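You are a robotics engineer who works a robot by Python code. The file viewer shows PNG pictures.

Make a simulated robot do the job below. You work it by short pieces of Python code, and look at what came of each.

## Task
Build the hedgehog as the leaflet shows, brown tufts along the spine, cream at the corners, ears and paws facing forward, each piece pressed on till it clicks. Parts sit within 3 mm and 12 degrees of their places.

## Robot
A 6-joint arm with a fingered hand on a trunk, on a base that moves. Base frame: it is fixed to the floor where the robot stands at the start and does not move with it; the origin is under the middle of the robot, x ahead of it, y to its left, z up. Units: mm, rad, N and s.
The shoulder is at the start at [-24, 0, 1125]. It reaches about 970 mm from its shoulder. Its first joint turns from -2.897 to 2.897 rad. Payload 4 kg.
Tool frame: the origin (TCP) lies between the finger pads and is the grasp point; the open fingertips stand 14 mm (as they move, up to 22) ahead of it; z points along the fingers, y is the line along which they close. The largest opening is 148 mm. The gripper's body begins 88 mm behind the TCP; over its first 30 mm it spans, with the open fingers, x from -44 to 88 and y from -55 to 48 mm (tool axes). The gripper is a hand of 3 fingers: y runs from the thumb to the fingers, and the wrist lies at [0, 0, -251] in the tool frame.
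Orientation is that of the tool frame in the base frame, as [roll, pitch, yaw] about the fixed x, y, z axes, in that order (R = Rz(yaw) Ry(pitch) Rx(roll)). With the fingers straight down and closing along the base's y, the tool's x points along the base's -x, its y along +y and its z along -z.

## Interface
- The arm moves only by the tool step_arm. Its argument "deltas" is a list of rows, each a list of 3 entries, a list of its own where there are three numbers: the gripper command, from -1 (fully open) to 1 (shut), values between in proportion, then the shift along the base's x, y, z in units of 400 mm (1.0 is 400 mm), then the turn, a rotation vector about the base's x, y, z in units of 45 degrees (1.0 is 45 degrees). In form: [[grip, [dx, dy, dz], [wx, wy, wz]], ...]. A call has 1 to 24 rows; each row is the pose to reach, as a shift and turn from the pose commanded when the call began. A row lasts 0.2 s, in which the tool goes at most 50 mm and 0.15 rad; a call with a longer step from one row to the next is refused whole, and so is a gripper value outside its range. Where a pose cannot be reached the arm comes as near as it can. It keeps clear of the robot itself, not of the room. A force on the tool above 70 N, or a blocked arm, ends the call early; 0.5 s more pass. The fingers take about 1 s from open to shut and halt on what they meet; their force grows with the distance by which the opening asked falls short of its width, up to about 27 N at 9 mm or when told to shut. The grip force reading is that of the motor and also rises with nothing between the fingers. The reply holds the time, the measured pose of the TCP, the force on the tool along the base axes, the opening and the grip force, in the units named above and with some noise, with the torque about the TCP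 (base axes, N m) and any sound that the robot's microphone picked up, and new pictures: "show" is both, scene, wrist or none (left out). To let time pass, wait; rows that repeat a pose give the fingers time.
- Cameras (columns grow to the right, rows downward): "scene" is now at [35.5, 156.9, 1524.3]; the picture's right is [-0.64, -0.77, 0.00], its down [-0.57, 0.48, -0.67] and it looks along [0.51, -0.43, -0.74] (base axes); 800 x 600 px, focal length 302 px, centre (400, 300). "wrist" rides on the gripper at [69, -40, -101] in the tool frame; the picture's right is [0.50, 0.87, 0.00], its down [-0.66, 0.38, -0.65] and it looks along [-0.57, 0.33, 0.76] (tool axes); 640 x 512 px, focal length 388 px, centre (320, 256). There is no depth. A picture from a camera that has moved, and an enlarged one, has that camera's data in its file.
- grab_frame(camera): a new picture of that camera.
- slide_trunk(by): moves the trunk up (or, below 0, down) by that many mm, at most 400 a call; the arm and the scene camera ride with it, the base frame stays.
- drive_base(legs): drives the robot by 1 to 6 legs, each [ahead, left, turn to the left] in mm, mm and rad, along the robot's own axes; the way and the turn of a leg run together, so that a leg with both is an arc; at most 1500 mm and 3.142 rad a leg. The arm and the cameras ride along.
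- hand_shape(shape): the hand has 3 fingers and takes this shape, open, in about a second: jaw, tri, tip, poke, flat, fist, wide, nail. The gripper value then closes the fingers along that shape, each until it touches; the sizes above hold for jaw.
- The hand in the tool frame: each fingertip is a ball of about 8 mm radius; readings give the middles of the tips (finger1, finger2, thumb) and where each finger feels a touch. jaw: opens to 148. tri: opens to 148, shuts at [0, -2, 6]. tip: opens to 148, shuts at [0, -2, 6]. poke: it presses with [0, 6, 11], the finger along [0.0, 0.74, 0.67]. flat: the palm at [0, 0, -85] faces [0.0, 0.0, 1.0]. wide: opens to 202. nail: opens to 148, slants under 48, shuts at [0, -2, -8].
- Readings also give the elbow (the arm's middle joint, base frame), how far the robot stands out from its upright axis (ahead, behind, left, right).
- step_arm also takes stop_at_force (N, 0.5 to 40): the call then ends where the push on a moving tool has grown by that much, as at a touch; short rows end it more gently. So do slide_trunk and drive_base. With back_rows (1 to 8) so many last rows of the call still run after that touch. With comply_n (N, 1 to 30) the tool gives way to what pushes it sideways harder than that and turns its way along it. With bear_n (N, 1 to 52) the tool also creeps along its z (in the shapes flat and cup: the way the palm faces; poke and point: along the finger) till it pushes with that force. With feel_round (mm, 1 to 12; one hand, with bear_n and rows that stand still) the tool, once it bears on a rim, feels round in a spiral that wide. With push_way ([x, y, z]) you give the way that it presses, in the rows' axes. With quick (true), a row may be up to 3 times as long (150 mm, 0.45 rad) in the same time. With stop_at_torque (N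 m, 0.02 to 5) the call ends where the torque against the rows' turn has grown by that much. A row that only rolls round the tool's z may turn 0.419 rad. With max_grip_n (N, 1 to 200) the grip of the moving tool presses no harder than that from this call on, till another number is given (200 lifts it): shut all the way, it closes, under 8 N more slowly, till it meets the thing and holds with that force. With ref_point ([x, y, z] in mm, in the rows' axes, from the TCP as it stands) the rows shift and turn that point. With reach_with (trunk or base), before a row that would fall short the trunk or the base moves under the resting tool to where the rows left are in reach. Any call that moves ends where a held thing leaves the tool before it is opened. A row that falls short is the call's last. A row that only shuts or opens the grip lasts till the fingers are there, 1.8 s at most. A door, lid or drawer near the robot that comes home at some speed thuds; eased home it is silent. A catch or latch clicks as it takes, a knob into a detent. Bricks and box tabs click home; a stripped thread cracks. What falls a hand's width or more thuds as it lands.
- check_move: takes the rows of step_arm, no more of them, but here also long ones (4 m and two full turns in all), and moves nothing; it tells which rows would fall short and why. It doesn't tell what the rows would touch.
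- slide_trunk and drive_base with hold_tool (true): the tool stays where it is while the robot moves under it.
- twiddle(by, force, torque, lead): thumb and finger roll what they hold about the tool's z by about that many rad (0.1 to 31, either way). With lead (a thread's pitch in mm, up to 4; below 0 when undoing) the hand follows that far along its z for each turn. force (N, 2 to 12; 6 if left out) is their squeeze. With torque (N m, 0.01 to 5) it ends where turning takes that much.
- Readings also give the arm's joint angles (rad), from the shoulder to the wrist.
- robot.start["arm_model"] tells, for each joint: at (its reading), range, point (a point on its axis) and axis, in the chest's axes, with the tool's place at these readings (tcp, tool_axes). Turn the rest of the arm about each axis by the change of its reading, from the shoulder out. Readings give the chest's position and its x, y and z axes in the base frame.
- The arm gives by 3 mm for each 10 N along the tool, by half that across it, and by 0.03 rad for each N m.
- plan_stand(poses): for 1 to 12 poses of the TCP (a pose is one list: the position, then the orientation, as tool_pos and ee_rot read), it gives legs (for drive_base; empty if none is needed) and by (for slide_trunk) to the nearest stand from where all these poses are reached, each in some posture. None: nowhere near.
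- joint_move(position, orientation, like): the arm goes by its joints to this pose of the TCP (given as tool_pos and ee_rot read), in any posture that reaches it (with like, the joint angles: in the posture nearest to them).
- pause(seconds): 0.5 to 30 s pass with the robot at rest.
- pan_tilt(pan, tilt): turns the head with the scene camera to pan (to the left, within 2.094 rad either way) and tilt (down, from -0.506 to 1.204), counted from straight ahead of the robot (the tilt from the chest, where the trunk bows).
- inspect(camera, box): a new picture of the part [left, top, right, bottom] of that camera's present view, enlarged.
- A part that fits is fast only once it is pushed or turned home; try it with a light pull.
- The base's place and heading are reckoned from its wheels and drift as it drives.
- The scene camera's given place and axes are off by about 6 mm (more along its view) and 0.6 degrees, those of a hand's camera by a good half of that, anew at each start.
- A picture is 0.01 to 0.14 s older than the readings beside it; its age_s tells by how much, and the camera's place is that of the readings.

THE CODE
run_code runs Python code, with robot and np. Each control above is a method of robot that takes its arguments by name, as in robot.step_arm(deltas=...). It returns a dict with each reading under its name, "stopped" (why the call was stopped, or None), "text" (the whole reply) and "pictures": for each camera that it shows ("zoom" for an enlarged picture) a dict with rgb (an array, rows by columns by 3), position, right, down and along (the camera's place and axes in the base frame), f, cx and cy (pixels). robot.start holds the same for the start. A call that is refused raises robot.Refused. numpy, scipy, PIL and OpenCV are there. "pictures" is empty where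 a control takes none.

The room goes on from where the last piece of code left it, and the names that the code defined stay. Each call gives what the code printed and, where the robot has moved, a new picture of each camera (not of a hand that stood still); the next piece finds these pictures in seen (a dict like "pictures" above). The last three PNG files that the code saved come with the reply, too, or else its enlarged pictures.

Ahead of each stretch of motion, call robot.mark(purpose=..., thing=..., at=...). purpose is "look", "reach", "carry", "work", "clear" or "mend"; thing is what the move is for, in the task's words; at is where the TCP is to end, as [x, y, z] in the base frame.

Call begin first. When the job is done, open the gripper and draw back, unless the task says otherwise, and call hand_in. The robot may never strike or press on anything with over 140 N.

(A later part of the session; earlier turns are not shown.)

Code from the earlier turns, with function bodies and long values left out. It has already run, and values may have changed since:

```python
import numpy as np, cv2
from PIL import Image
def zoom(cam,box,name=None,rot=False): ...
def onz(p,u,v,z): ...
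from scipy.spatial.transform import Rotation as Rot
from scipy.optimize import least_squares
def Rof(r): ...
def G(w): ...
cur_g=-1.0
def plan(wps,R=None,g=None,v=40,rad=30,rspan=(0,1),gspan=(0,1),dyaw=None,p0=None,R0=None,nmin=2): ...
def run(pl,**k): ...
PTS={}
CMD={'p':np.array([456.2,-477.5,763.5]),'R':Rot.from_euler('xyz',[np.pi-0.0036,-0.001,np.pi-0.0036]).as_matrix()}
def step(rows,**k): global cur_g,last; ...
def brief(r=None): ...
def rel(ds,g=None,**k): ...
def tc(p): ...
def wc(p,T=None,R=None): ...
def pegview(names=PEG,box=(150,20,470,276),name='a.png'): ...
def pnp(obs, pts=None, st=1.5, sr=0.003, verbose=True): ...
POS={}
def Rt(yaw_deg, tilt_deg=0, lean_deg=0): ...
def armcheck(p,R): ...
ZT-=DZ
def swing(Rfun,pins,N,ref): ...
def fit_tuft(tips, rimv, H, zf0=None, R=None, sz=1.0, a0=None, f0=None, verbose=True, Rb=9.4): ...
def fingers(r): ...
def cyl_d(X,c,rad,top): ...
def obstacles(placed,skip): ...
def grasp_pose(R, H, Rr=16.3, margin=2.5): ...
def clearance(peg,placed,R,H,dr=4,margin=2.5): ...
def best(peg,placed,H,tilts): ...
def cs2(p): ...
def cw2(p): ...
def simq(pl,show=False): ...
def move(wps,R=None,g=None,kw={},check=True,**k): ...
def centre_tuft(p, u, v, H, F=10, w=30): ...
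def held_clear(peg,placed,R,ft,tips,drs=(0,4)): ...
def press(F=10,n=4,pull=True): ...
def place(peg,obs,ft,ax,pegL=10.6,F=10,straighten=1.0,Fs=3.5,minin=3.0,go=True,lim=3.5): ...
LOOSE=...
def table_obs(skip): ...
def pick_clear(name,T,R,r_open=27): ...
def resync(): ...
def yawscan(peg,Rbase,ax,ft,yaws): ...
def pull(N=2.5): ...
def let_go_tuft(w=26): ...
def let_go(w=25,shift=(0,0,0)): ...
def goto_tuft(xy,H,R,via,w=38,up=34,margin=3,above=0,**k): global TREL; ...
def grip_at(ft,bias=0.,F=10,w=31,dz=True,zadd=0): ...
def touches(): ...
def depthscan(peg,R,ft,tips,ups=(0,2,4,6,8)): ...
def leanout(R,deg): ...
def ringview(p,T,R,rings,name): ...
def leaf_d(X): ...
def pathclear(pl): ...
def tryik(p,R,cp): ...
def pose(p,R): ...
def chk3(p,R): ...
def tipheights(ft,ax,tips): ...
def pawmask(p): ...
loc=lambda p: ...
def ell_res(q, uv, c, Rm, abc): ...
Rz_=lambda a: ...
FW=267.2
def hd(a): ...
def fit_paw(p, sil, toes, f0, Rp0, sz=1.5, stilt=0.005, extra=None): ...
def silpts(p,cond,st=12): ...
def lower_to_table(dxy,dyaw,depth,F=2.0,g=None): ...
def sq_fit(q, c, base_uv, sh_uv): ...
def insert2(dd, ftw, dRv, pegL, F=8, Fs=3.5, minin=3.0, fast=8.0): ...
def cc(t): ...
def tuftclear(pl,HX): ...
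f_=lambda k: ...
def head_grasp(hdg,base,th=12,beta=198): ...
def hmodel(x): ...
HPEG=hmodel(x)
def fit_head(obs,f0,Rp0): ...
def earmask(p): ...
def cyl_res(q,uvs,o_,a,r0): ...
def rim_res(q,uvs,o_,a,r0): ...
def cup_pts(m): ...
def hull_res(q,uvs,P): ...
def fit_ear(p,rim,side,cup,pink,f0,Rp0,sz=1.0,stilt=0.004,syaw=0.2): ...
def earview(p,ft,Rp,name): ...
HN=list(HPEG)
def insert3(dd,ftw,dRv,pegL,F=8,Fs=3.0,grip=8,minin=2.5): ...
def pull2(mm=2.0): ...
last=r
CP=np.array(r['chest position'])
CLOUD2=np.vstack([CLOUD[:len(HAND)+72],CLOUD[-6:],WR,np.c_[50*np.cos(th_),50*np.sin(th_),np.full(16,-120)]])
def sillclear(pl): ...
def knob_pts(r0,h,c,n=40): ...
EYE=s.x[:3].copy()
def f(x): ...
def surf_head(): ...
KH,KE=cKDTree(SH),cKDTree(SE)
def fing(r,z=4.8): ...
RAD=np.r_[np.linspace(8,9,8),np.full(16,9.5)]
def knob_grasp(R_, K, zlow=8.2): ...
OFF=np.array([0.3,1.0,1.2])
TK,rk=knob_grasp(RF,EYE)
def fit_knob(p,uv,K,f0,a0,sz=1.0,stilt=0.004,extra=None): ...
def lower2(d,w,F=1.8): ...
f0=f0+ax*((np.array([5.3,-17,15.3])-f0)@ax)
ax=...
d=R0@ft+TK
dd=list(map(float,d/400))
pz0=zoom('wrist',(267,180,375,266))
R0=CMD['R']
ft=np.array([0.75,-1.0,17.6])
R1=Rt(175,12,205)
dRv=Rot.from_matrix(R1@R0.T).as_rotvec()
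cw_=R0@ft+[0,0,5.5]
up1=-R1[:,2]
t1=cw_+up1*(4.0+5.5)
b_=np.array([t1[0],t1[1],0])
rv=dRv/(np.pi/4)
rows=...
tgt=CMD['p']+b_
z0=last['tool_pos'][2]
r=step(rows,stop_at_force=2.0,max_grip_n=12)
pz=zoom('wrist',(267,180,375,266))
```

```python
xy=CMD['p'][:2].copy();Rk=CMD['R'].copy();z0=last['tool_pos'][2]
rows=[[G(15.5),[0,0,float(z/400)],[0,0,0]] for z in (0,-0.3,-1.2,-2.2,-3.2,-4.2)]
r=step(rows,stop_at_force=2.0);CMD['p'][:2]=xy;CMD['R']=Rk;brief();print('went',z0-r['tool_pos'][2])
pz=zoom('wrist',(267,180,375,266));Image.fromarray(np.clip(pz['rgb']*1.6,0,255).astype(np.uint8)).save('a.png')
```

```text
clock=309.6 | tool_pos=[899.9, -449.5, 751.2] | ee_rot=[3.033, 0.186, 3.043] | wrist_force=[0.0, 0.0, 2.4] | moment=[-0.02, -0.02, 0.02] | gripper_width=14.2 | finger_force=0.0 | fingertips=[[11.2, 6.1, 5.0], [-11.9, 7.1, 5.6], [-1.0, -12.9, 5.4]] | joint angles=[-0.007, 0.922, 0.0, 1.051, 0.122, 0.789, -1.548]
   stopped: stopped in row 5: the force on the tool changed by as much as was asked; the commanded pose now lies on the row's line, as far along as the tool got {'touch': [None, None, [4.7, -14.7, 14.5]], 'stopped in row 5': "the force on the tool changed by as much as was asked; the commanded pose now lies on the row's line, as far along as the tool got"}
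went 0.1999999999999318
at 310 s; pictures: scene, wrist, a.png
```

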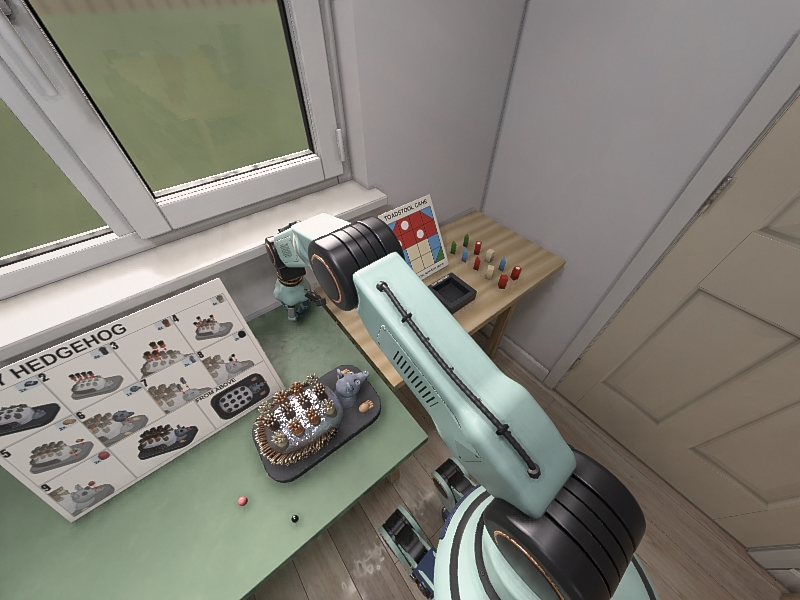

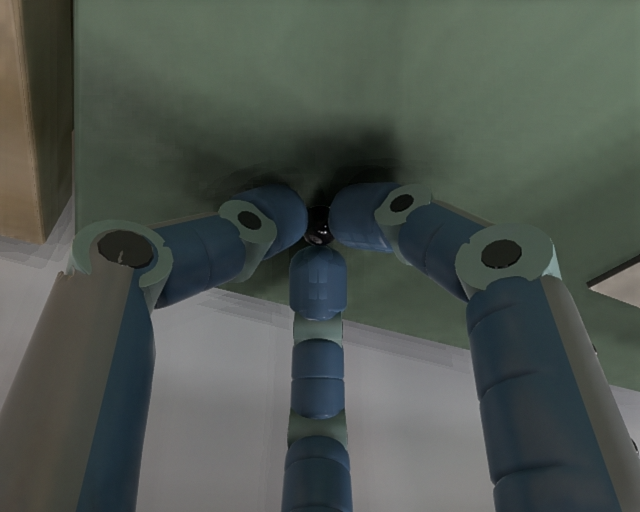

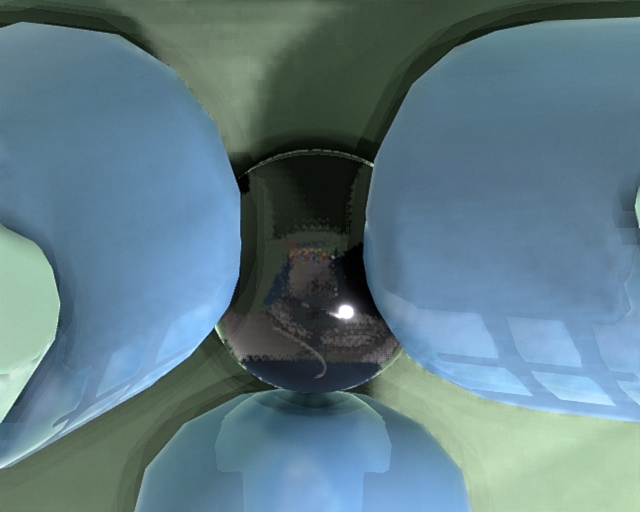

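```python
R0=CMD['R'];ax=R0.T@[0,0,1.];f0=np.array([1.,-0.6,16.6]);f0=f0+ax*((np.array([4.7,-14.7,14.5])-f0)@ax)
ft,ax=fit_knob(pz,[(248,172),(280,155),(315,150),(350,155),(372,164),(216,328),(240,362),(275,385),(315,394),(355,387),(385,368),(401,348)],EYE,f0,ax,sz=0.4)
print('dome centre',ft+5.5*ax)
dn=[0,0,float(-0.8/400)]
r=step([[1.0,dn,[0,0,0]],[1.0,dn,[0,0,0]]],max_grip_n=2.5);brief()
pz0=zoom('wrist',(267,180,375,266));Image.fromarray(np.clip(pz0['rgb']*1.6,0,255).astype(np.uint8)).save('a.png')
```

```text
foot [ 1.53 -0.37 16.04] exp [ 1.01 -0.61 16.68] axis world [-0. -0.  1.] rms 0.78
dome centre [ 0.54  0.2  10.66]
clock=310.6 | tool_pos=[900.4, -449.6, 751.6] | ee_rot=[3.033, 0.186, 3.043] | wrist_force=[0.1, -1.5, 3.1] | moment=[-0.04, 0.03, -0.01] | gripper_width=6.9 | finger_force=2.9 | fingertips=[[9.7, 5.8, 5.2], [-10.2, 5.6, 7.3], [-0.5, -10.0, 5.7]] | joint angles=[-0.007, 0.923, 0.0, 1.047, 0.12, 0.791, -1.546]
   stopped: None {'touch': [[4.2, 3.2, 9.8], [-5.2, 3.4, 8.7], [4.1, -9.4, 12.2]]}
at 311 s; pictures: scene, wrist, a.png
```

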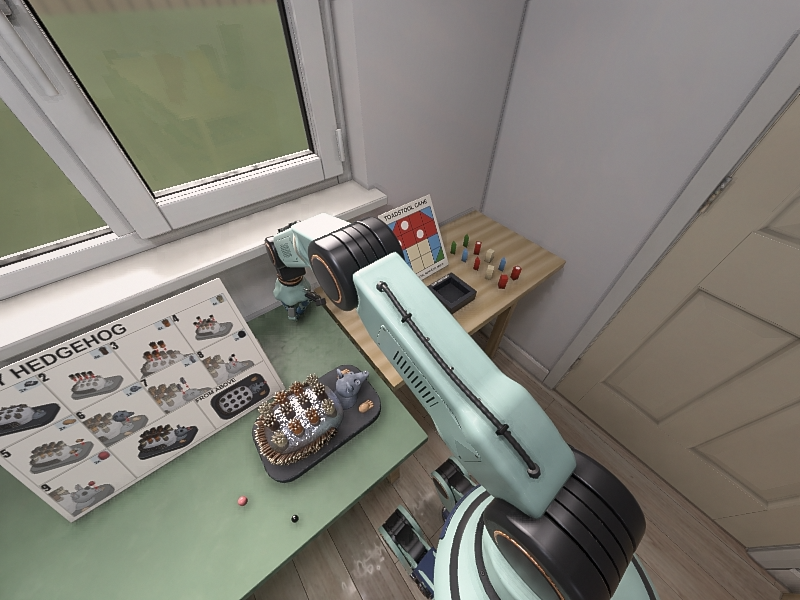

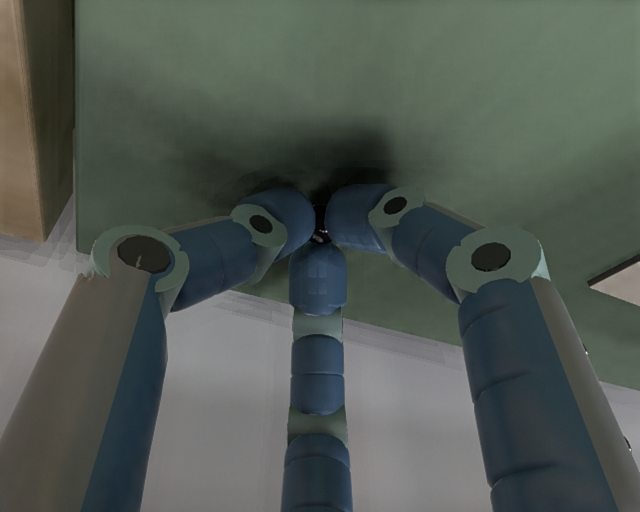

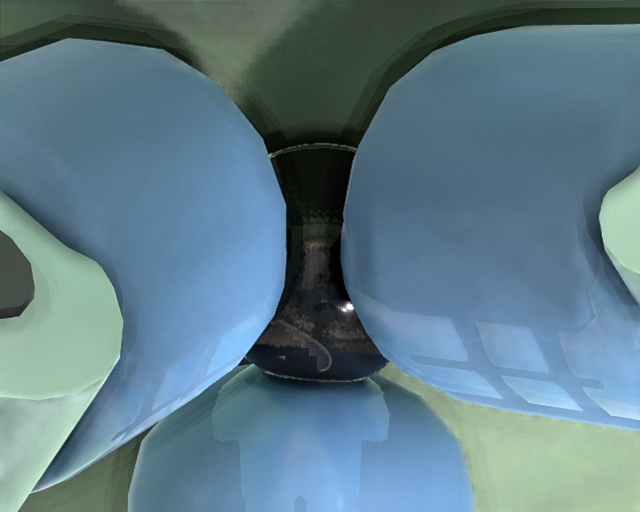

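```python
robot.mark(purpose='carry',thing='eye',at=[566.,-451.,826.])
r=rel([[0,0,2.5],[0,0,5]],max_grip_n=2.0);brief()
pz1=zoom('wrist',(267,180,375,266));Image.fromarray(np.clip(pz1['rgb']*1.6,0,255).astype(np.uint8)).save('a.png')
r=robot.pause(seconds=1.0);last=r;brief()
pz2=zoom('wrist',(267,180,375,266));Image.fromarray(np.clip(pz2['rgb']*1.6,0,255).astype(np.uint8)).save('b.png')
```

```text
clock=311.5 | tool_pos=[901.4, -450.1, 754.3] | ee_rot=[3.033, 0.184, 3.043] | wrist_force=[-0.3, 0.8, -0.3] | moment=[0.02, -0.01, 0.02] | gripper_width=7.6 | finger_force=1.6 | fingertips=[[10.3, 4.6, 5.4], [-10.2, 5.6, 7.3], [0.0, -11.2, 6.4]] | joint angles=[-0.007, 0.916, 0.0, 1.049, 0.122, 0.796, -1.548]
   stopped: None {'touch': [[4.8, 2.5, 8.1], [-5.0, 2.6, 8.6], [-0.5, -5.3, 9.0]]}
clock=312.5 | tool_pos=[901.5, -450.1, 754.4] | ee_rot=[3.033, 0.184, 3.043] | wrist_force=[-0.3, -0.8, -0.4] | moment=[0.0, 0.03, 0.01] | gripper_width=8.2 | finger_force=2.0 | fingertips=[[9.8, 6.1, 4.7], [-10.2, 5.6, 7.3], [0.6, -10.7, 4.9]] | joint angles=[-0.007, 0.916, 0.0, 1.049, 0.122, 0.796, -1.548]
   stopped: None {'mean force': [0.04, 0.05, -0.11], 'touch': [[3.8, 3.6, 9.3], [-3.5, 3.0, 8.3], [-0.6, -3.6, 9.3]]}
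at 312 s; pictures: scene, wrist, a.png, b.png
```

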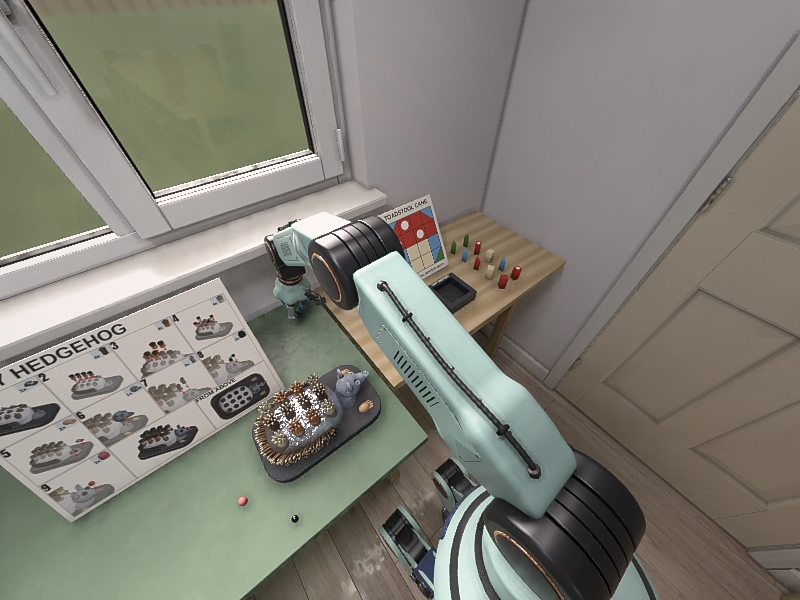

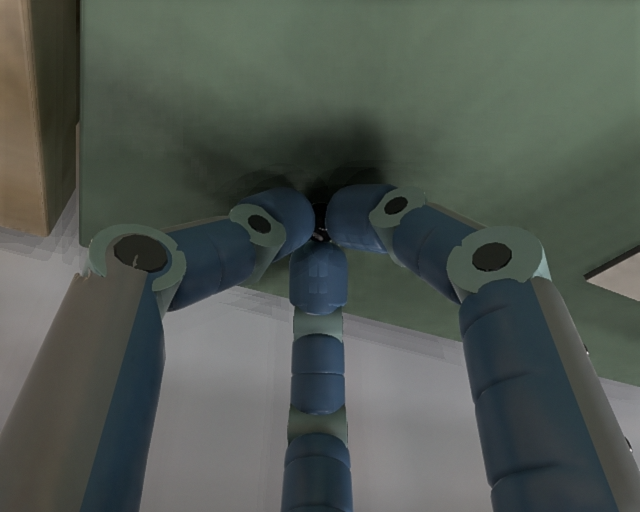

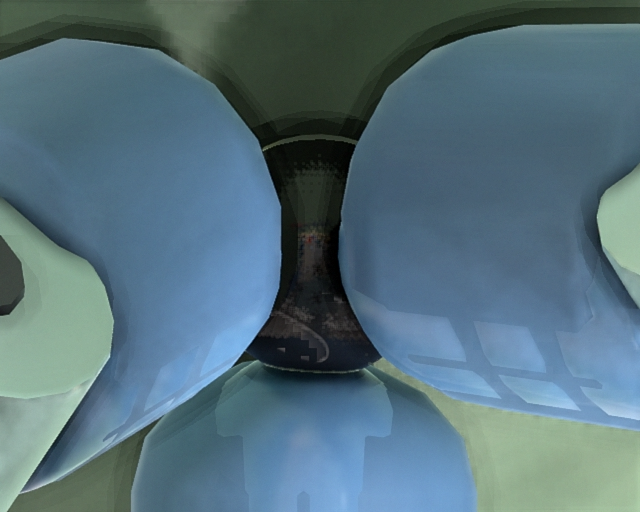

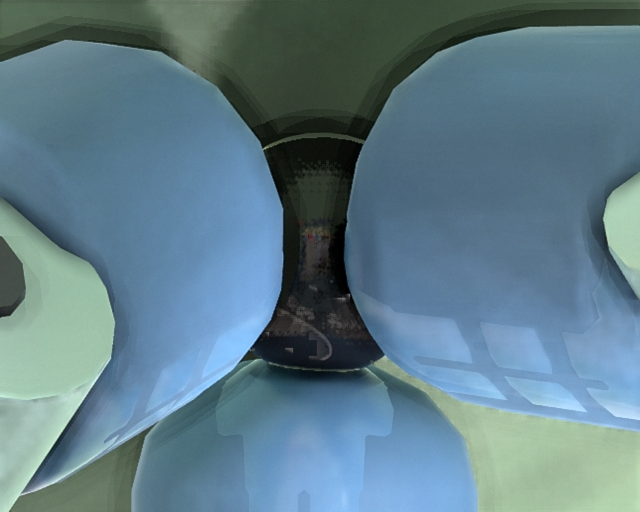

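```python
R0=CMD['R'];ax=R0.T@[0,0,1.];ft=np.array([0.1,0.4,12.2])-5.5*ax
OFF=np.array([0.8,0.6,1.0])
P_=PTS['eyeR']+OFF-R0@ft+[0,0,8];p0=CMD['p'].copy()
wps=[p0+[-10,-1,16],np.array([740,-468,790.]),np.array([625,-472,846.]),np.array([580,-464,846.]),P_]
pl=plan(wps,R0,p0=p0,R0=R0,rad=25,v=49);assert simq(pl)
HR=Rz_(np.radians(FW));HO2=np.r_[PTS['nose'][:2]-HPEG['nose'][0]*hd(FW)[:2],775.2]
def headclear(pl,r_=11.):
    out=[]
    for g,d,q_ in pl:
        X=(fing(r_,5.5)@(q_.as_matrix()@CMD['R']).T+CMD['p']-OFF+d-HO2)@HR
        out.append(round(float(min((KH.query(X)[0]-RAD).min(),(KE.query(X)[0]-RAD).min())),1))
    print('head',out);return min(out)
assert headclear(pl)>0.8
r=run(pl,max_grip_n=1.7);brief()
pz=zoom('wrist',(267,170,375,256));Image.fromarray(np.clip(pz['rgb']*1.4,0,255).astype(np.uint8)).save('b.png')
pn=pegview(HN+['toeN0','toeN3','N3t','F3t','M3t','toeF0','toeF3'],(0,0,640,512),'a.png')
```

```text
rows 11 max err 0.0 min|q6| 0.3 q4 max 2.4 q7 -1.76 -1.54 max step 0.21 end [-0.02  0.07  0.    2.4   0.27  0.3  -1.71]
head [227.6, 208.0, 173.6, 130.0, 86.5, 46.4, 21.1, 16.2, 15.1, 9.4, 5.3]
clock=315.0 | tool_pos=[566.2, -451.6, 842.0] | ee_rot=[3.033, 0.186, 3.043] | wrist_force=[-0.5, -0.2, 0.8] | moment=[0.0, -0.01, -0.01] | gripper_width=8.8 | finger_force=2.0 | fingertips=[[9.8, 4.8, 5.0], [-9.1, 5.3, 5.2], [0.6, -10.7, 4.9]] | joint angles=[-0.016, 0.073, 0.0, 2.407, 0.293, 0.288, -1.737]
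   stopped: None {'touch': [[4.3, 3.1, 8.5], [-3.9, 2.3, 8.6], [-0.3, -3.9, 9.0]]}
at 315 s; pictures: scene, wrist, b.png, a.png
```

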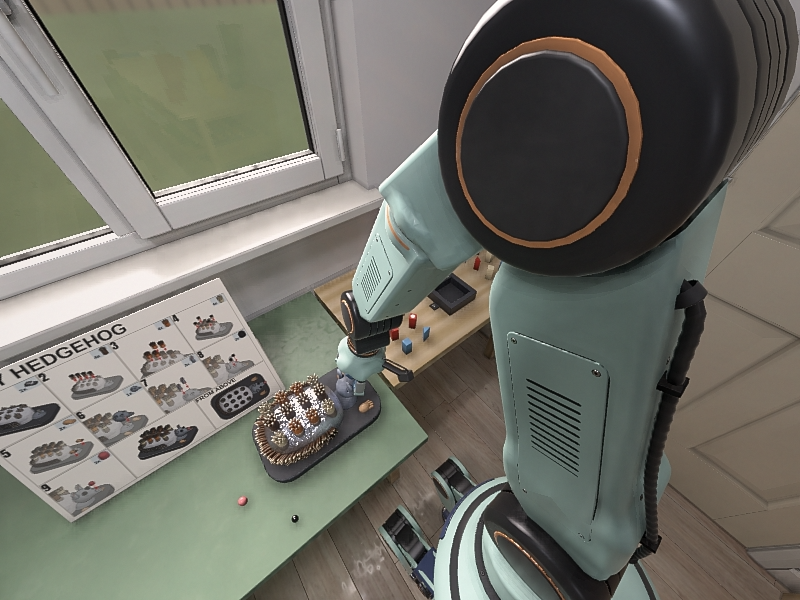

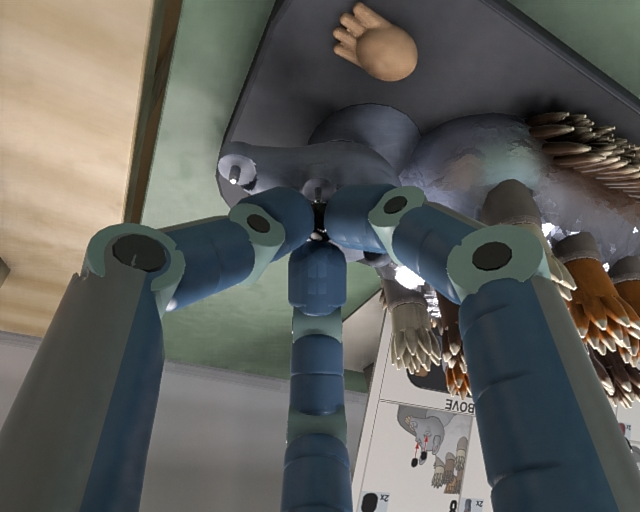

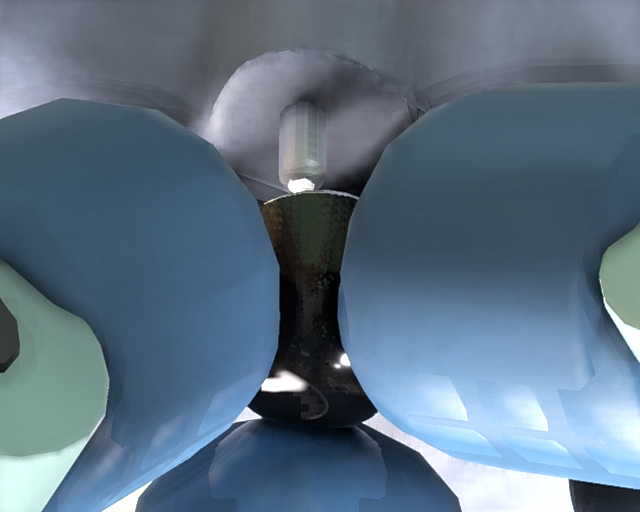

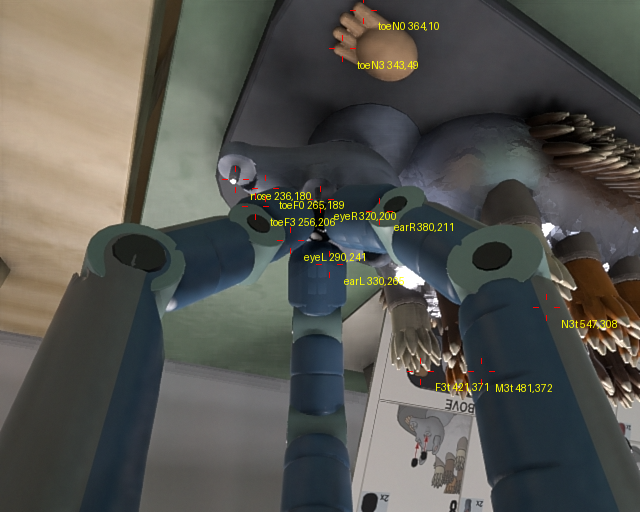

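```python
p1=zoom('wrist',(190,135,298,221),'a.png')
p2=pegview(['toeN%d'%i for i in range(4)],(320,0,428,86),'b.png')
p3=pegview(['F3t'],(370,305,478,391),'c.png')
```

```text
at 315 s; pictures: a.png, b.png, c.png
```

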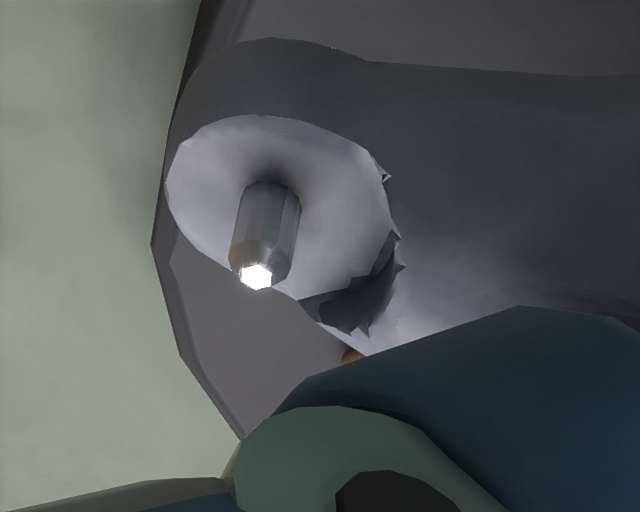

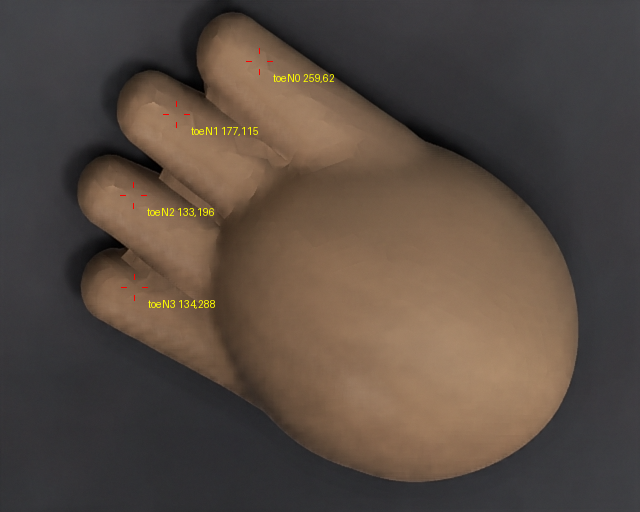

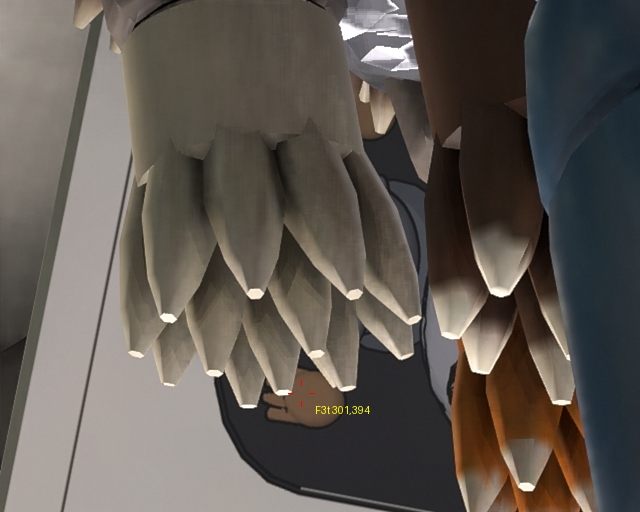

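```python
R0=CMD['R'];ax=R0.T@[0,0,1.]
fa,_=fit_knob(pz0,[(272,156),(295,146),(320,143),(340,144),(355,148),(247,357),(280,375),(320,381),(355,377),(385,365)],EYE,np.array([1.2,-.5,16.8]),ax,sz=0.3);print('on table dome',fa+5.5*ax)
out=[(265,202),(285,194),(315,190),(340,193),(357,198),(250,407),(275,422),(315,429),(350,425),(375,412)]
fb,ab=fit_knob(pz,out,EYE,fa+[0,0,1],ax,sz=1.5,stilt=0.05,extra=lambda o,a:((o+5.5*a)[:2]-[-0.1,0.45])/0.35);print('dome',fb+5.5*ab)
obs=[(pz,{'eyeR':(301,185)}),(p1,{'nose':(256,277)}),(p2,{'toeN0':(234,51),'toeN1':(153,108),'toeN2':(112,190),'toeN3':(114,283)}),(p3,{'F3t':(283,392)})]
T,R=pnp(obs,st=2.,sr=0.005)
pg=onz(wc(pz,T,R),301,185,PTS['eyeR'][2]);print(pg,PTS['eyeR'],'to peg',pg-(T+R@fb),R@ab,'OFF',CMD['p']-T)
```

```text
foot [ 1.75 -0.07 16.84] exp [ 1.2 -0.5 16.8] axis world [-0.  0.  1.] rms 1.1
on table dome [ 0.76  0.5  11.46]
foot [ 1.22 -0.17 18.51] exp [ 1.75 -0.07 17.84] axis world [-0.02 -0.    1.  ] rms 0.58
dome [ 0.33  0.37 13.11]
pnp dT [-0.35  0.65 -0.99] dR [14.64 -6.37  3.58] res px [-2.31  0.71 -5.86 -2.95  4.15  3.95  1.92  0.53 -0.59 -0.02 -1.37 -0.39  4.97 -2.57]
[ 568.31 -449.61  815.43] [ 568.42 -449.71  815.43] to peg [ 0.08 -0.92 -6.11] [-0.03 -0.02  1.  ] OFF [ 1.15 -0.05  1.99]
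at 315 s; pictures: none, as the robot has not moved
```

```python
for nm,ob,st,sr in (('all tight',obs,2.,0.002),('no toes',[obs[0],obs[1],obs[3]],2.,0.004),('head only',obs[:2],1.,0.004),('no nose',[obs[0],obs[2],obs[3]],2.,0.005),('all loose',obs,3.,0.02)):
    T_,R_=pnp(ob,st=st,sr=sr);pg=onz(wc(pz,T_,R_),301,185,PTS['eyeR'][2]);print(nm,pg-(T_+R_@fb))
print(last['tool_pos'],CMD['p'],Rot.from_matrix(Rof(last)@CMD['R'].T).as_rotvec()*1e3)
```

```text
pnp dT [-0.39  0.9  -0.78] dR [ 8.77 -5.47 -0.15] res px [-4.09 -1.55 -5.76 -5.03  3.81  4.55  1.89  1.23 -0.25  0.69 -0.7   0.25  6.4  -0.31]
all tight [ 0.25 -0.87 -6.31]
pnp dT [-1.28  0.37  0.18] dR [5.28 0.42 2.97] res px [-2.12  1.46  1.48 -1.69  0.92  0.21]
no toes [ 1.07 -0.5  -7.25]
pnp dT [-0.5   0.66 -0.54] dR [ 2.96  2.15 -2.7 ] res px [-0.3   0.98  0.42 -1.09]
head only [ 0.4  -0.82 -6.52]
pnp dT [-0.15  0.84 -1.03] dR [13.77 -3.82  5.8 ] res px [-3.95 -0.98  3.73  3.27  1.43 -0.28 -1.21 -0.81 -2.16 -1.04  2.6  -0.38]
no nose [ 0.02 -0.95 -6.06]
pnp dT [-0.15  0.49 -1.15] dR [19.06 -4.06  7.74] res px [-0.58  1.26 -6.09 -2.4   4.35  3.86  1.91  0.28 -0.92 -0.29 -2.05 -0.56  4.02 -2.96]
all loose [-0.08 -0.96 -5.96]
[566.2, -451.6, 842.0] [ 566.99 -450.59  841.84] [ 2.17 -5.19 -1.21]
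at 315 s; pictures: none, as the robot has not moved
```

```python
ft,ax=fb,ab
def lower3(dd,eng,F=2.0,**k):
    base=np.array([dd[0],dd[1],0]);tgt=CMD['p']+base;Rk=CMD['R'].copy();g0=-dd[2];z0=last['tool_pos'][2]
    n=max(2,int(np.ceil((g0-1.5)/4)));zs=list((g0-1.5)*np.arange(1,n+1)/n)+list(np.linspace(g0-1.5,g0+eng,5)[1:])
    rows=[[cur_g,list(map(float,(base*min(1,(i+1)/1.5)-[0,0,z])/400)),[0,0,0]] for i,z in enumerate(zs)]
    r=step(rows,stop_at_force=F,**k);CMD['p'][:2]=tgt[:2];CMD['R']=Rk;brief();print('went',round(z0-r['tool_pos'][2],1),'gap',round(g0,1));return r
robot.mark(purpose='work',thing='eye',at=[float(x) for x in CMD['p']+[0.35,-0.8,-12.3]])
r=lower3(np.array([0.35,-0.8,-6.4]),4.2)
pz=zoom('wrist',(267,170,375,256));Image.fromarray(np.clip(pz['rgb']*1.4,0,255).astype(np.uint8)).save('b.png')
```

```text
clock=317.0 | tool_pos=[566.3, -451.6, 831.8] | ee_rot=[3.033, 0.184, 3.043] | wrist_force=[-0.3, 0.6, 0.0] | moment=[0.01, -0.02, 0.0] | gripper_width=6.9 | finger_force=2.3 | fingertips=[[8.2, 5.1, 5.6], [-8.4, 5.6, 4.4], [0.7, -10.2, 5.7]] | joint angles=[-0.014, 0.101, 0.0, 2.407, 0.33, 0.262, -1.775]
   stopped: stopped in row 6: the force on the tool changed by as much as was asked; the commanded pose now lies on the row's line, as far along as the tool got {'touch': [None, [-5.4, 6.1, 12.9], [-1.2, -3.7, 10.5]], 'stopped in row 6': "the force on the tool changed by as much as was asked; the commanded pose now lies on the row's line, as far along as the tool got"}
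went 10.2 gap 6.4
at 317 s; pictures: scene, wrist, b.png
```

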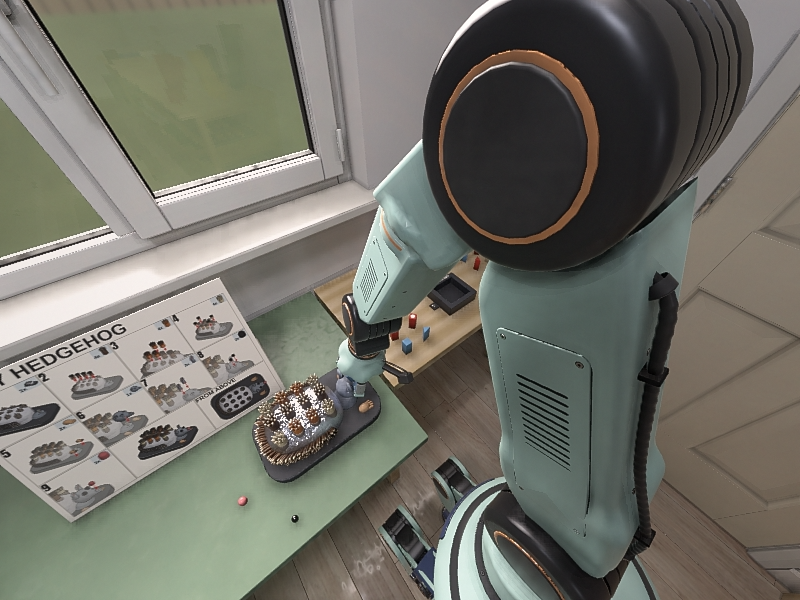

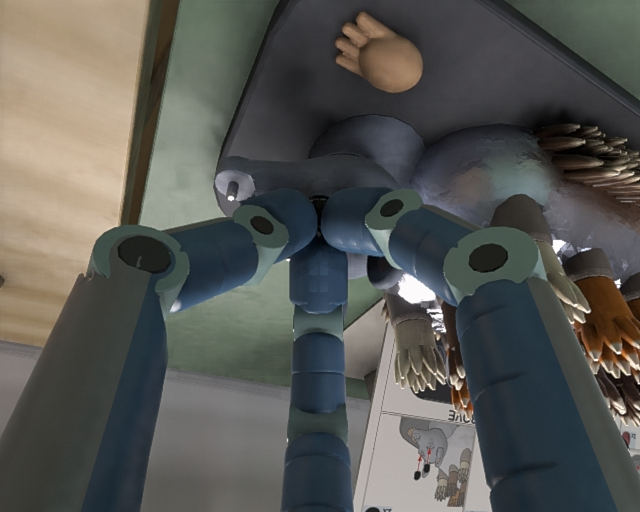

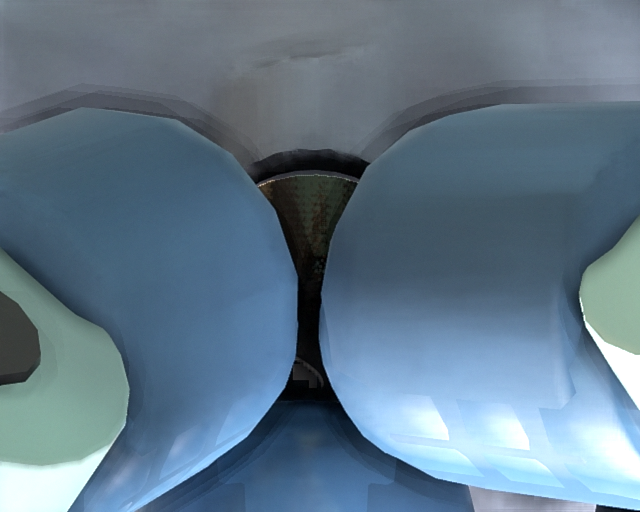

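```python
R0=CMD['R'];Tn=T+np.array([0.35,-0.8,-10.0]);tips=np.array(last['fingertips']);print(Tn)
def eye_press_clear(R_,peg,zb,off=14.9,r_=10.):
    dc=np.r_[PTS[peg][:2],zb+5.5];T_=dc-R_@[0,0.3,off]
    X=(fing(r_,5.2)@R_.T+T_-HO2)@HR
    return T_,(KH.query(X)[0]-RAD).min(1).round(1),(KE.query(X)[0]-RAD).min(1).round(1)
print(eye_press_clear(R0,'eyeR',810.2))
for th,L in ((16,205),(19,205),(19,215),(22,205),(22,215)):
    R_=Rt(175,th,L);o=eye_press_clear(R_,'eyeR',809.5,off=14.2);print(th,L,o[1:],tryik(o[0],R_,CP)[0])
```

```text
[ 566.19 -451.33  829.85]
(array([ 565.59, -451.32,  830.24]), array([ 6.6,  2.5, 10.1]), array([ 4.1,  5.1, 19.8]))
16 205 (array([5.7, 2. , 8.9]), array([ 4.5,  6.6, 19.8])) [ 0.01  0.09  0.    2.46  0.68  0.19 -2.14]
19 205 (array([5.7, 2.5, 8.9]), array([ 4.8,  8.3, 19.9])) [ 0.03  0.09  0.    2.5   1.14  0.16 -2.61]
19 215 (array([6.1, 2.6, 8.5]), array([ 5.3,  8.8, 20.3])) [ 0.07  0.1   0.    2.47  1.08  0.25 -2.59]
22 205 (array([5.6, 3. , 8.8]), array([ 5. ,  9.1, 20. ])) [ 0.05  0.08  0.    2.53 -1.52 -0.18  0.03]
22 215 (array([6.1, 3.1, 8.4]), array([ 5.6, 10.1, 20.4])) [ 0.1   0.1   0.    2.5   1.39  0.27 -2.92]
at 317 s; pictures: none, as the robot has not moved
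```

```python
xy=CMD['p'][:2].copy();Rk=CMD['R'].copy()
r=rel([[0,0,0]]*4,g=1.0,bear_n=10,push_way=[0,0,-1],max_grip_n=10);brief()
CMD['p'][:2]=xy;CMD['R']=Rk
pz=zoom('wrist',(267,170,375,256));Image.fromarray(np.clip(pz['rgb']*1.4,0,255).astype(np.uint8)).save('b.png')
```

```text
clock=318.0 | tool_pos=[565.9, -451.3, 829.5] | ee_rot=[3.032, 0.186, 3.045] | wrist_force=[-1.1, 0.8, 8.8] | moment=[0.06, -0.05, 0.0] | gripper_width=7.2 | finger_force=5.0 | fingertips=[[6.8, 3.7, 4.3], [-8.3, 4.4, 3.4], [-0.3, -8.1, 3.3]] | joint angles=[-0.014, 0.108, 0.0, 2.41, 0.347, 0.251, -1.794]
   stopped: None {'mean force': [-0.44, 0.57, 5.5], 'touch': [[3.3, 1.6, 8.5], [-3.2, 3.3, 10.1], [-1.4, -2.5, 7.8]], 'heard': 'snap'}
at 318 s; pictures: scene, wrist, b.png
```

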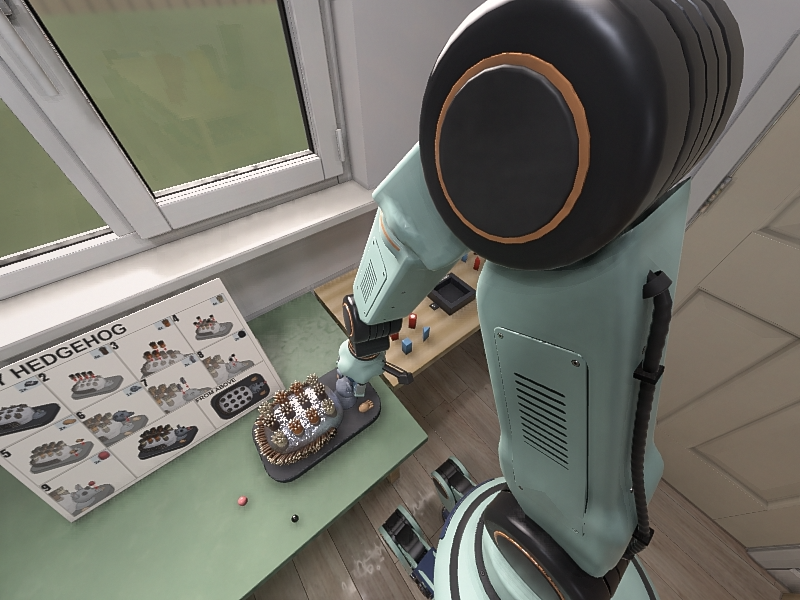

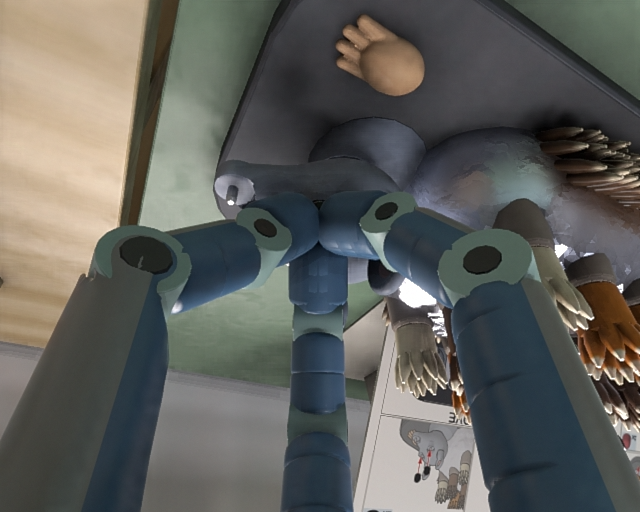

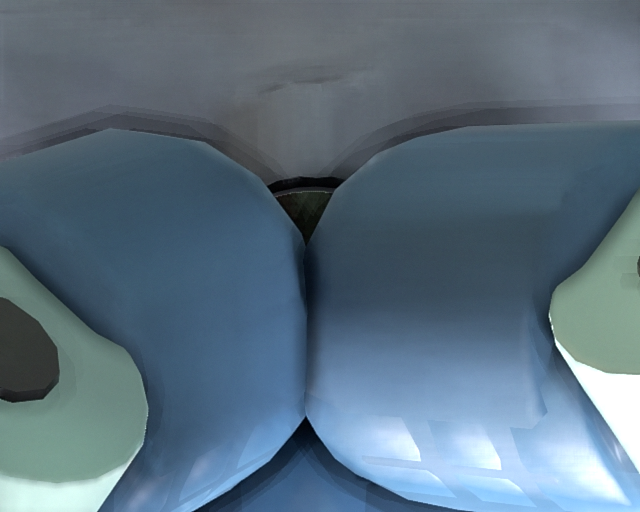

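```python
LOOSE.pop('eye2')
robot.mark(purpose='clear',thing='eye',at=[565.,-452.,850.])
r=move([CMD['p']+[-1.5,-1,16]],None,G(22),gspan=(0.3,1),check=False,kw=dict(max_grip_n=12),nmin=3);brief()
pz=zoom('wrist',(240,140,400,268),'a.png')
RF=Rt(0,12,30);TK,rk=knob_grasp(RF,EYE,9.3);print(TK,rk)
T_=np.r_[POS['eye1'],ZT]+TK+OFF;print(pick_clear('eye1',T_,RF,21))
p0=CMD['p'].copy();wps=[p0+[0,0,48],np.array([530,-310,897.]),T_+[4,-4,70],T_+[0,0,15]]
pl=plan(wps,RF,G(27),p0=p0,R0=CMD['R'],rad=30,v=45,rspan=(0.03,0.93),dyaw=np.radians(-175));simq(pl);tuftclear(pl,CLOUD2);headclear(pl,20)
```

```text
clock=319.1 | tool_pos=[564.8, -452.7, 843.2] | ee_rot=[3.033, 0.184, 3.043] | wrist_force=[0.2, -1.1, 1.0] | moment=[-0.03, 0.01, 0.01] | gripper_width=21.5 | finger_force=0.1 | fingertips=[[14.2, 9.9, 5.3], [-15.3, 8.6, 5.0], [-0.4, -17.9, 5.8]] | joint angles=[-0.01, 0.07, 0.0, 2.407, 0.3, 0.295, -1.747]
[ 1.79  1.04 15.27] 12.246382936272385
([(20.8, 'body'), (37.2, 'N0'), (50.2, 'body')], np.float64(-0.3))
rows 33 max err 0.0 min|q6| 0.32 q4 max 2.4 q7 -1.71 2.45 max step 0.29 end [-0.75  0.46  0.    2.11 -0.13  0.64  2.45]
tufts [43, 43, 44, 44, 44, 44, 43, 39, 31, 26, 26, 19, 18, 20, 19, 17, 17, 18, 15, 14, 14, 18, 23, 27, 28, 29, 30, 31, 32, 32, 33, 33, 33]
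head [6.7, 7.9, 10.2, 13.4, 18.4, 25.0, 32.3, 38.7, 41.8, 43.0, 49.5, 57.9, 66.2, 75.9, 86.7, 95.9, 103.4, 110.6, 118.7, 129.2, 141.5, 155.6, 170.8, 174.9, 176.9, 175.1, 171.7, 169.0, 168.9, 169.0, 169.2, 169.4, 169.5]
at 319 s; pictures: scene, wrist, a.png
```

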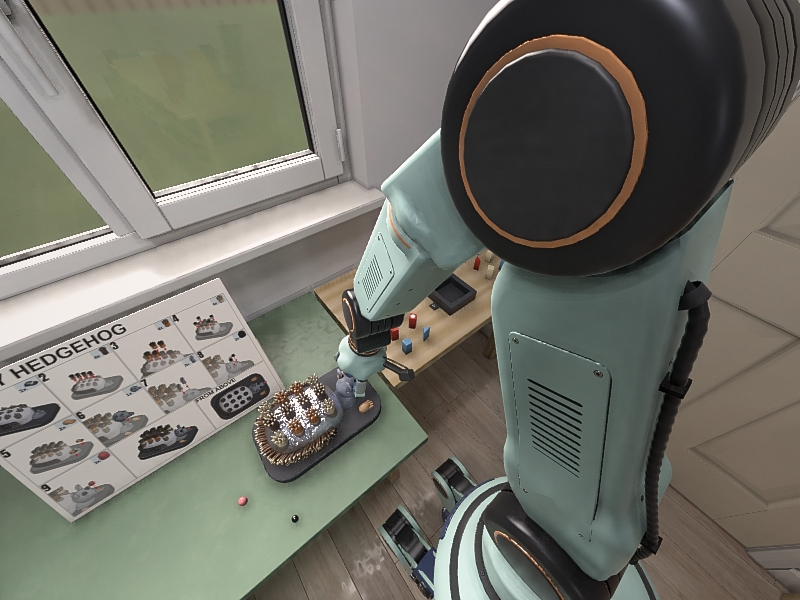

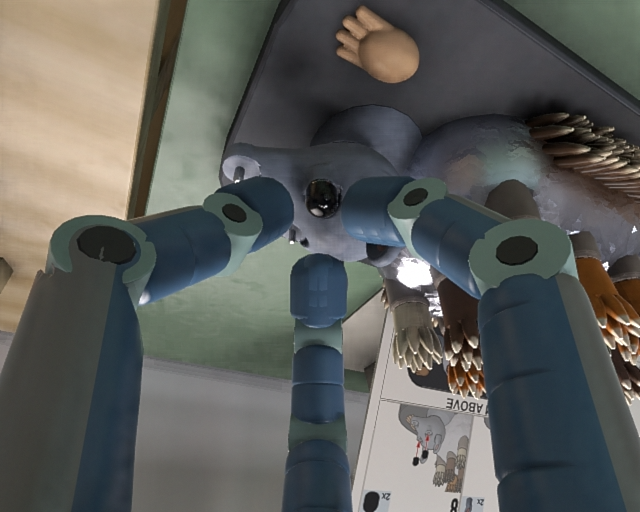

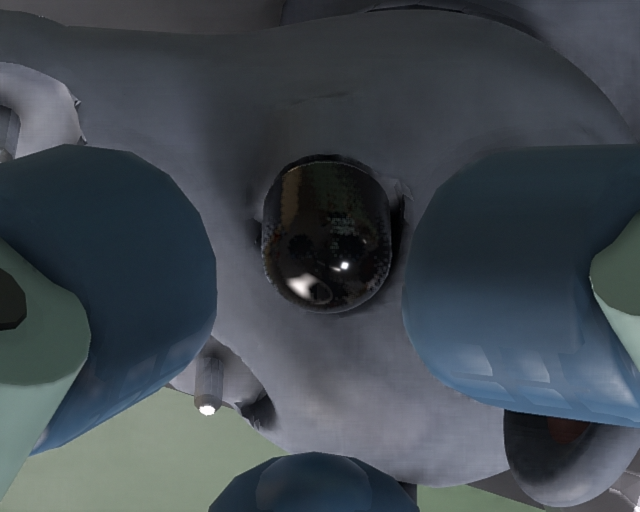

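```python
import inspect as _i
THING='eye'
robot.mark(purpose='reach',thing='eye',at=[float(x) for x in T_])
r=run(pl);brief()
print(RF, POS['eye1'])
z=zoom('wrist',(267,160,375,246))
```

```text
clock=326.5 | tool_pos=[455.0, -220.4, 763.8] | ee_rot=[3.035, 0.18, -0.006] | wrist_force=[0.0, -0.3, -0.4] | moment=[0.02, 0.0, 0.0] | gripper_width=27.0 | finger_force=0.0 | fingertips=[[19.2, 10.8, 6.3], [-19.2, 10.5, 6.0], [-0.3, -22.2, 6.3]] | joint angles=[-0.75, 0.473, 0.0, 2.114, -0.141, 0.625, 2.452]
[[ 0.98  0.01 -0.18]
 [-0.01 -0.99 -0.1 ]
 [-0.18  0.1  -0.98]] [ 452.26 -221.03]
at 326 s; pictures: scene, wrist, 633_zoom.png
```

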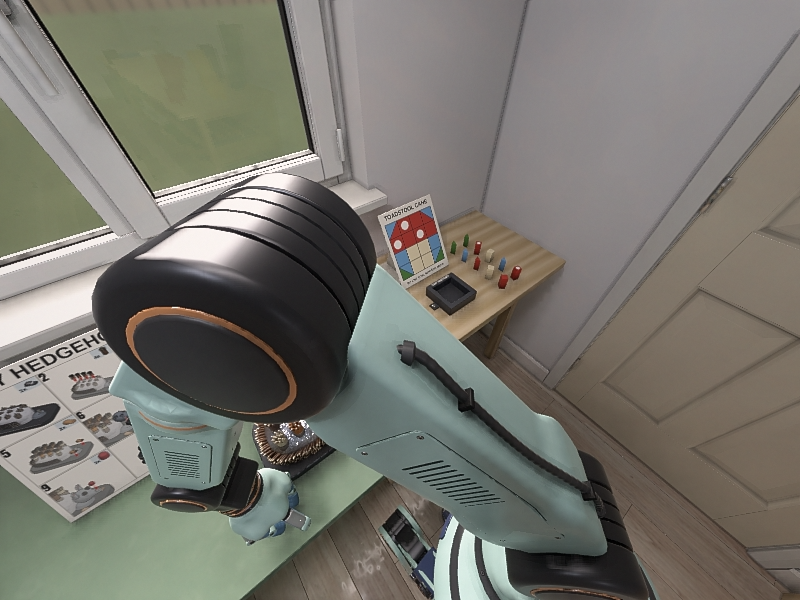

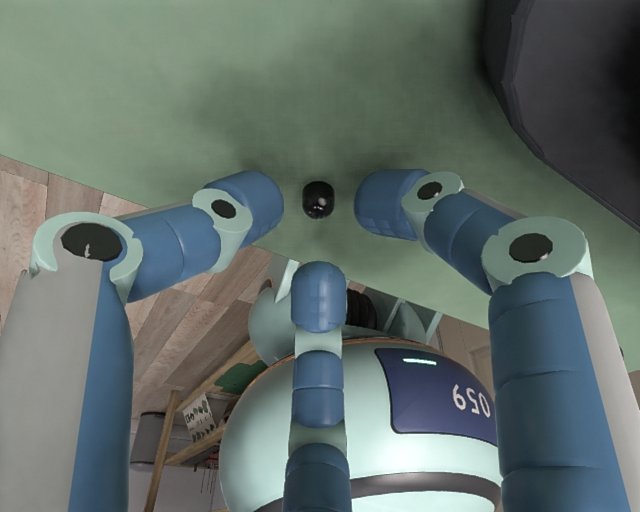

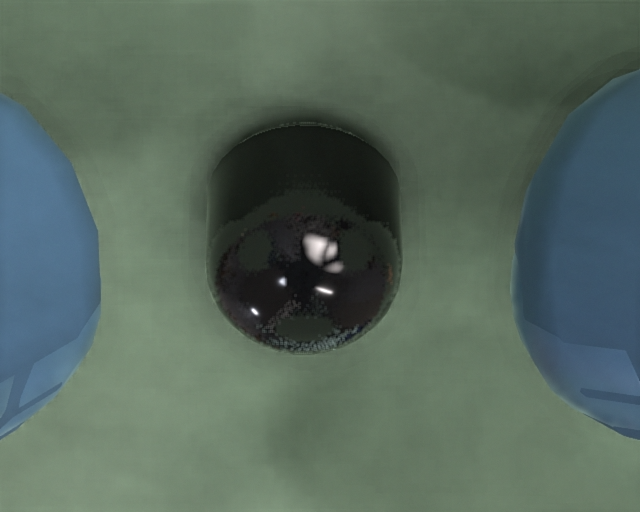

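```python
pz=z
outline=[(305,122),(270,127),(240,143),(218,165),(209,185),(207,230),(206,265),(213,298),(235,328),(268,348),(305,354),(345,347),(378,324),(397,292),(403,258),(401,215),(397,178),(380,152),(345,130)]
R=CMD['R'];ax=R.T@np.array([0,0,1.])
Tt=np.array(last['tool_pos'])
f0=R.T@(np.array([POS['eye1'][0],POS['eye1'][1],ZT])-(CMD['p']-OFF))
print(CMD['p'],Tt,f0)
ft,a=fit_knob(pz,outline,EYE,f0,ax,sz=2.0)
print('dd',R@ft+TK)
ft2,a=fit_knob(pz,outline,EYE,f0,ax,sz=0.5)
print('dd',R@ft2+TK)
```

```text
[ 454.86 -219.39  766.82] [ 455.  -220.4  763.8] [ 3.69 -2.13 30.04]
foot [ 3.67 -2.42 27.6 ] exp [ 3.69 -2.13 30.04] axis world [0. 0. 1.] rms 0.49
dd [  0.41   0.54 -12.65]
foot [ 3.05 -2.08 28.73] exp [ 3.69 -2.13 30.04] axis world [-0. -0.  1.] rms 0.9
dd [ -0.4    0.09 -13.6 ]
at 326 s; pictures: none, as the robot has not moved
```

```python
dd=R@ft+TK+[0,0,1.0]
robot.mark(purpose='reach',thing='eye',at=[float(x) for x in Tt+dd])
r=lower2(dd,15.5)
z=zoom('wrist',(267,180,375,266))
```

```text
clock=328.5 | tool_pos=[454.6, -218.0, 752.0] | ee_rot=[3.035, 0.18, -0.006] | wrist_force=[-0.2, 0.5, 1.0] | moment=[0.0, 0.05, -0.01] | gripper_width=16.2 | finger_force=0.0 | fingertips=[[13.0, 7.9, 5.3], [-12.7, 7.7, 5.6], [-0.2, -16.3, 5.2]] | joint angles=[-0.749, 0.501, 0.0, 2.11, -0.147, 0.6, 2.456]
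   stopped: stopped in row 8: the force on the tool changed by as much as was asked; the commanded pose now lies on the row's line, as far along as the tool got {'touch': [None, None, [5.5, -17.3, 14.7]], 'stopped in row 8': "the force on the tool changed by as much as was asked; the commanded pose now lies on the row's line, as far along as the tool got"}
went 11.799999999999955 of 11.645833602496031
at 329 s; pictures: scene, wrist, 636_zoom.png
```

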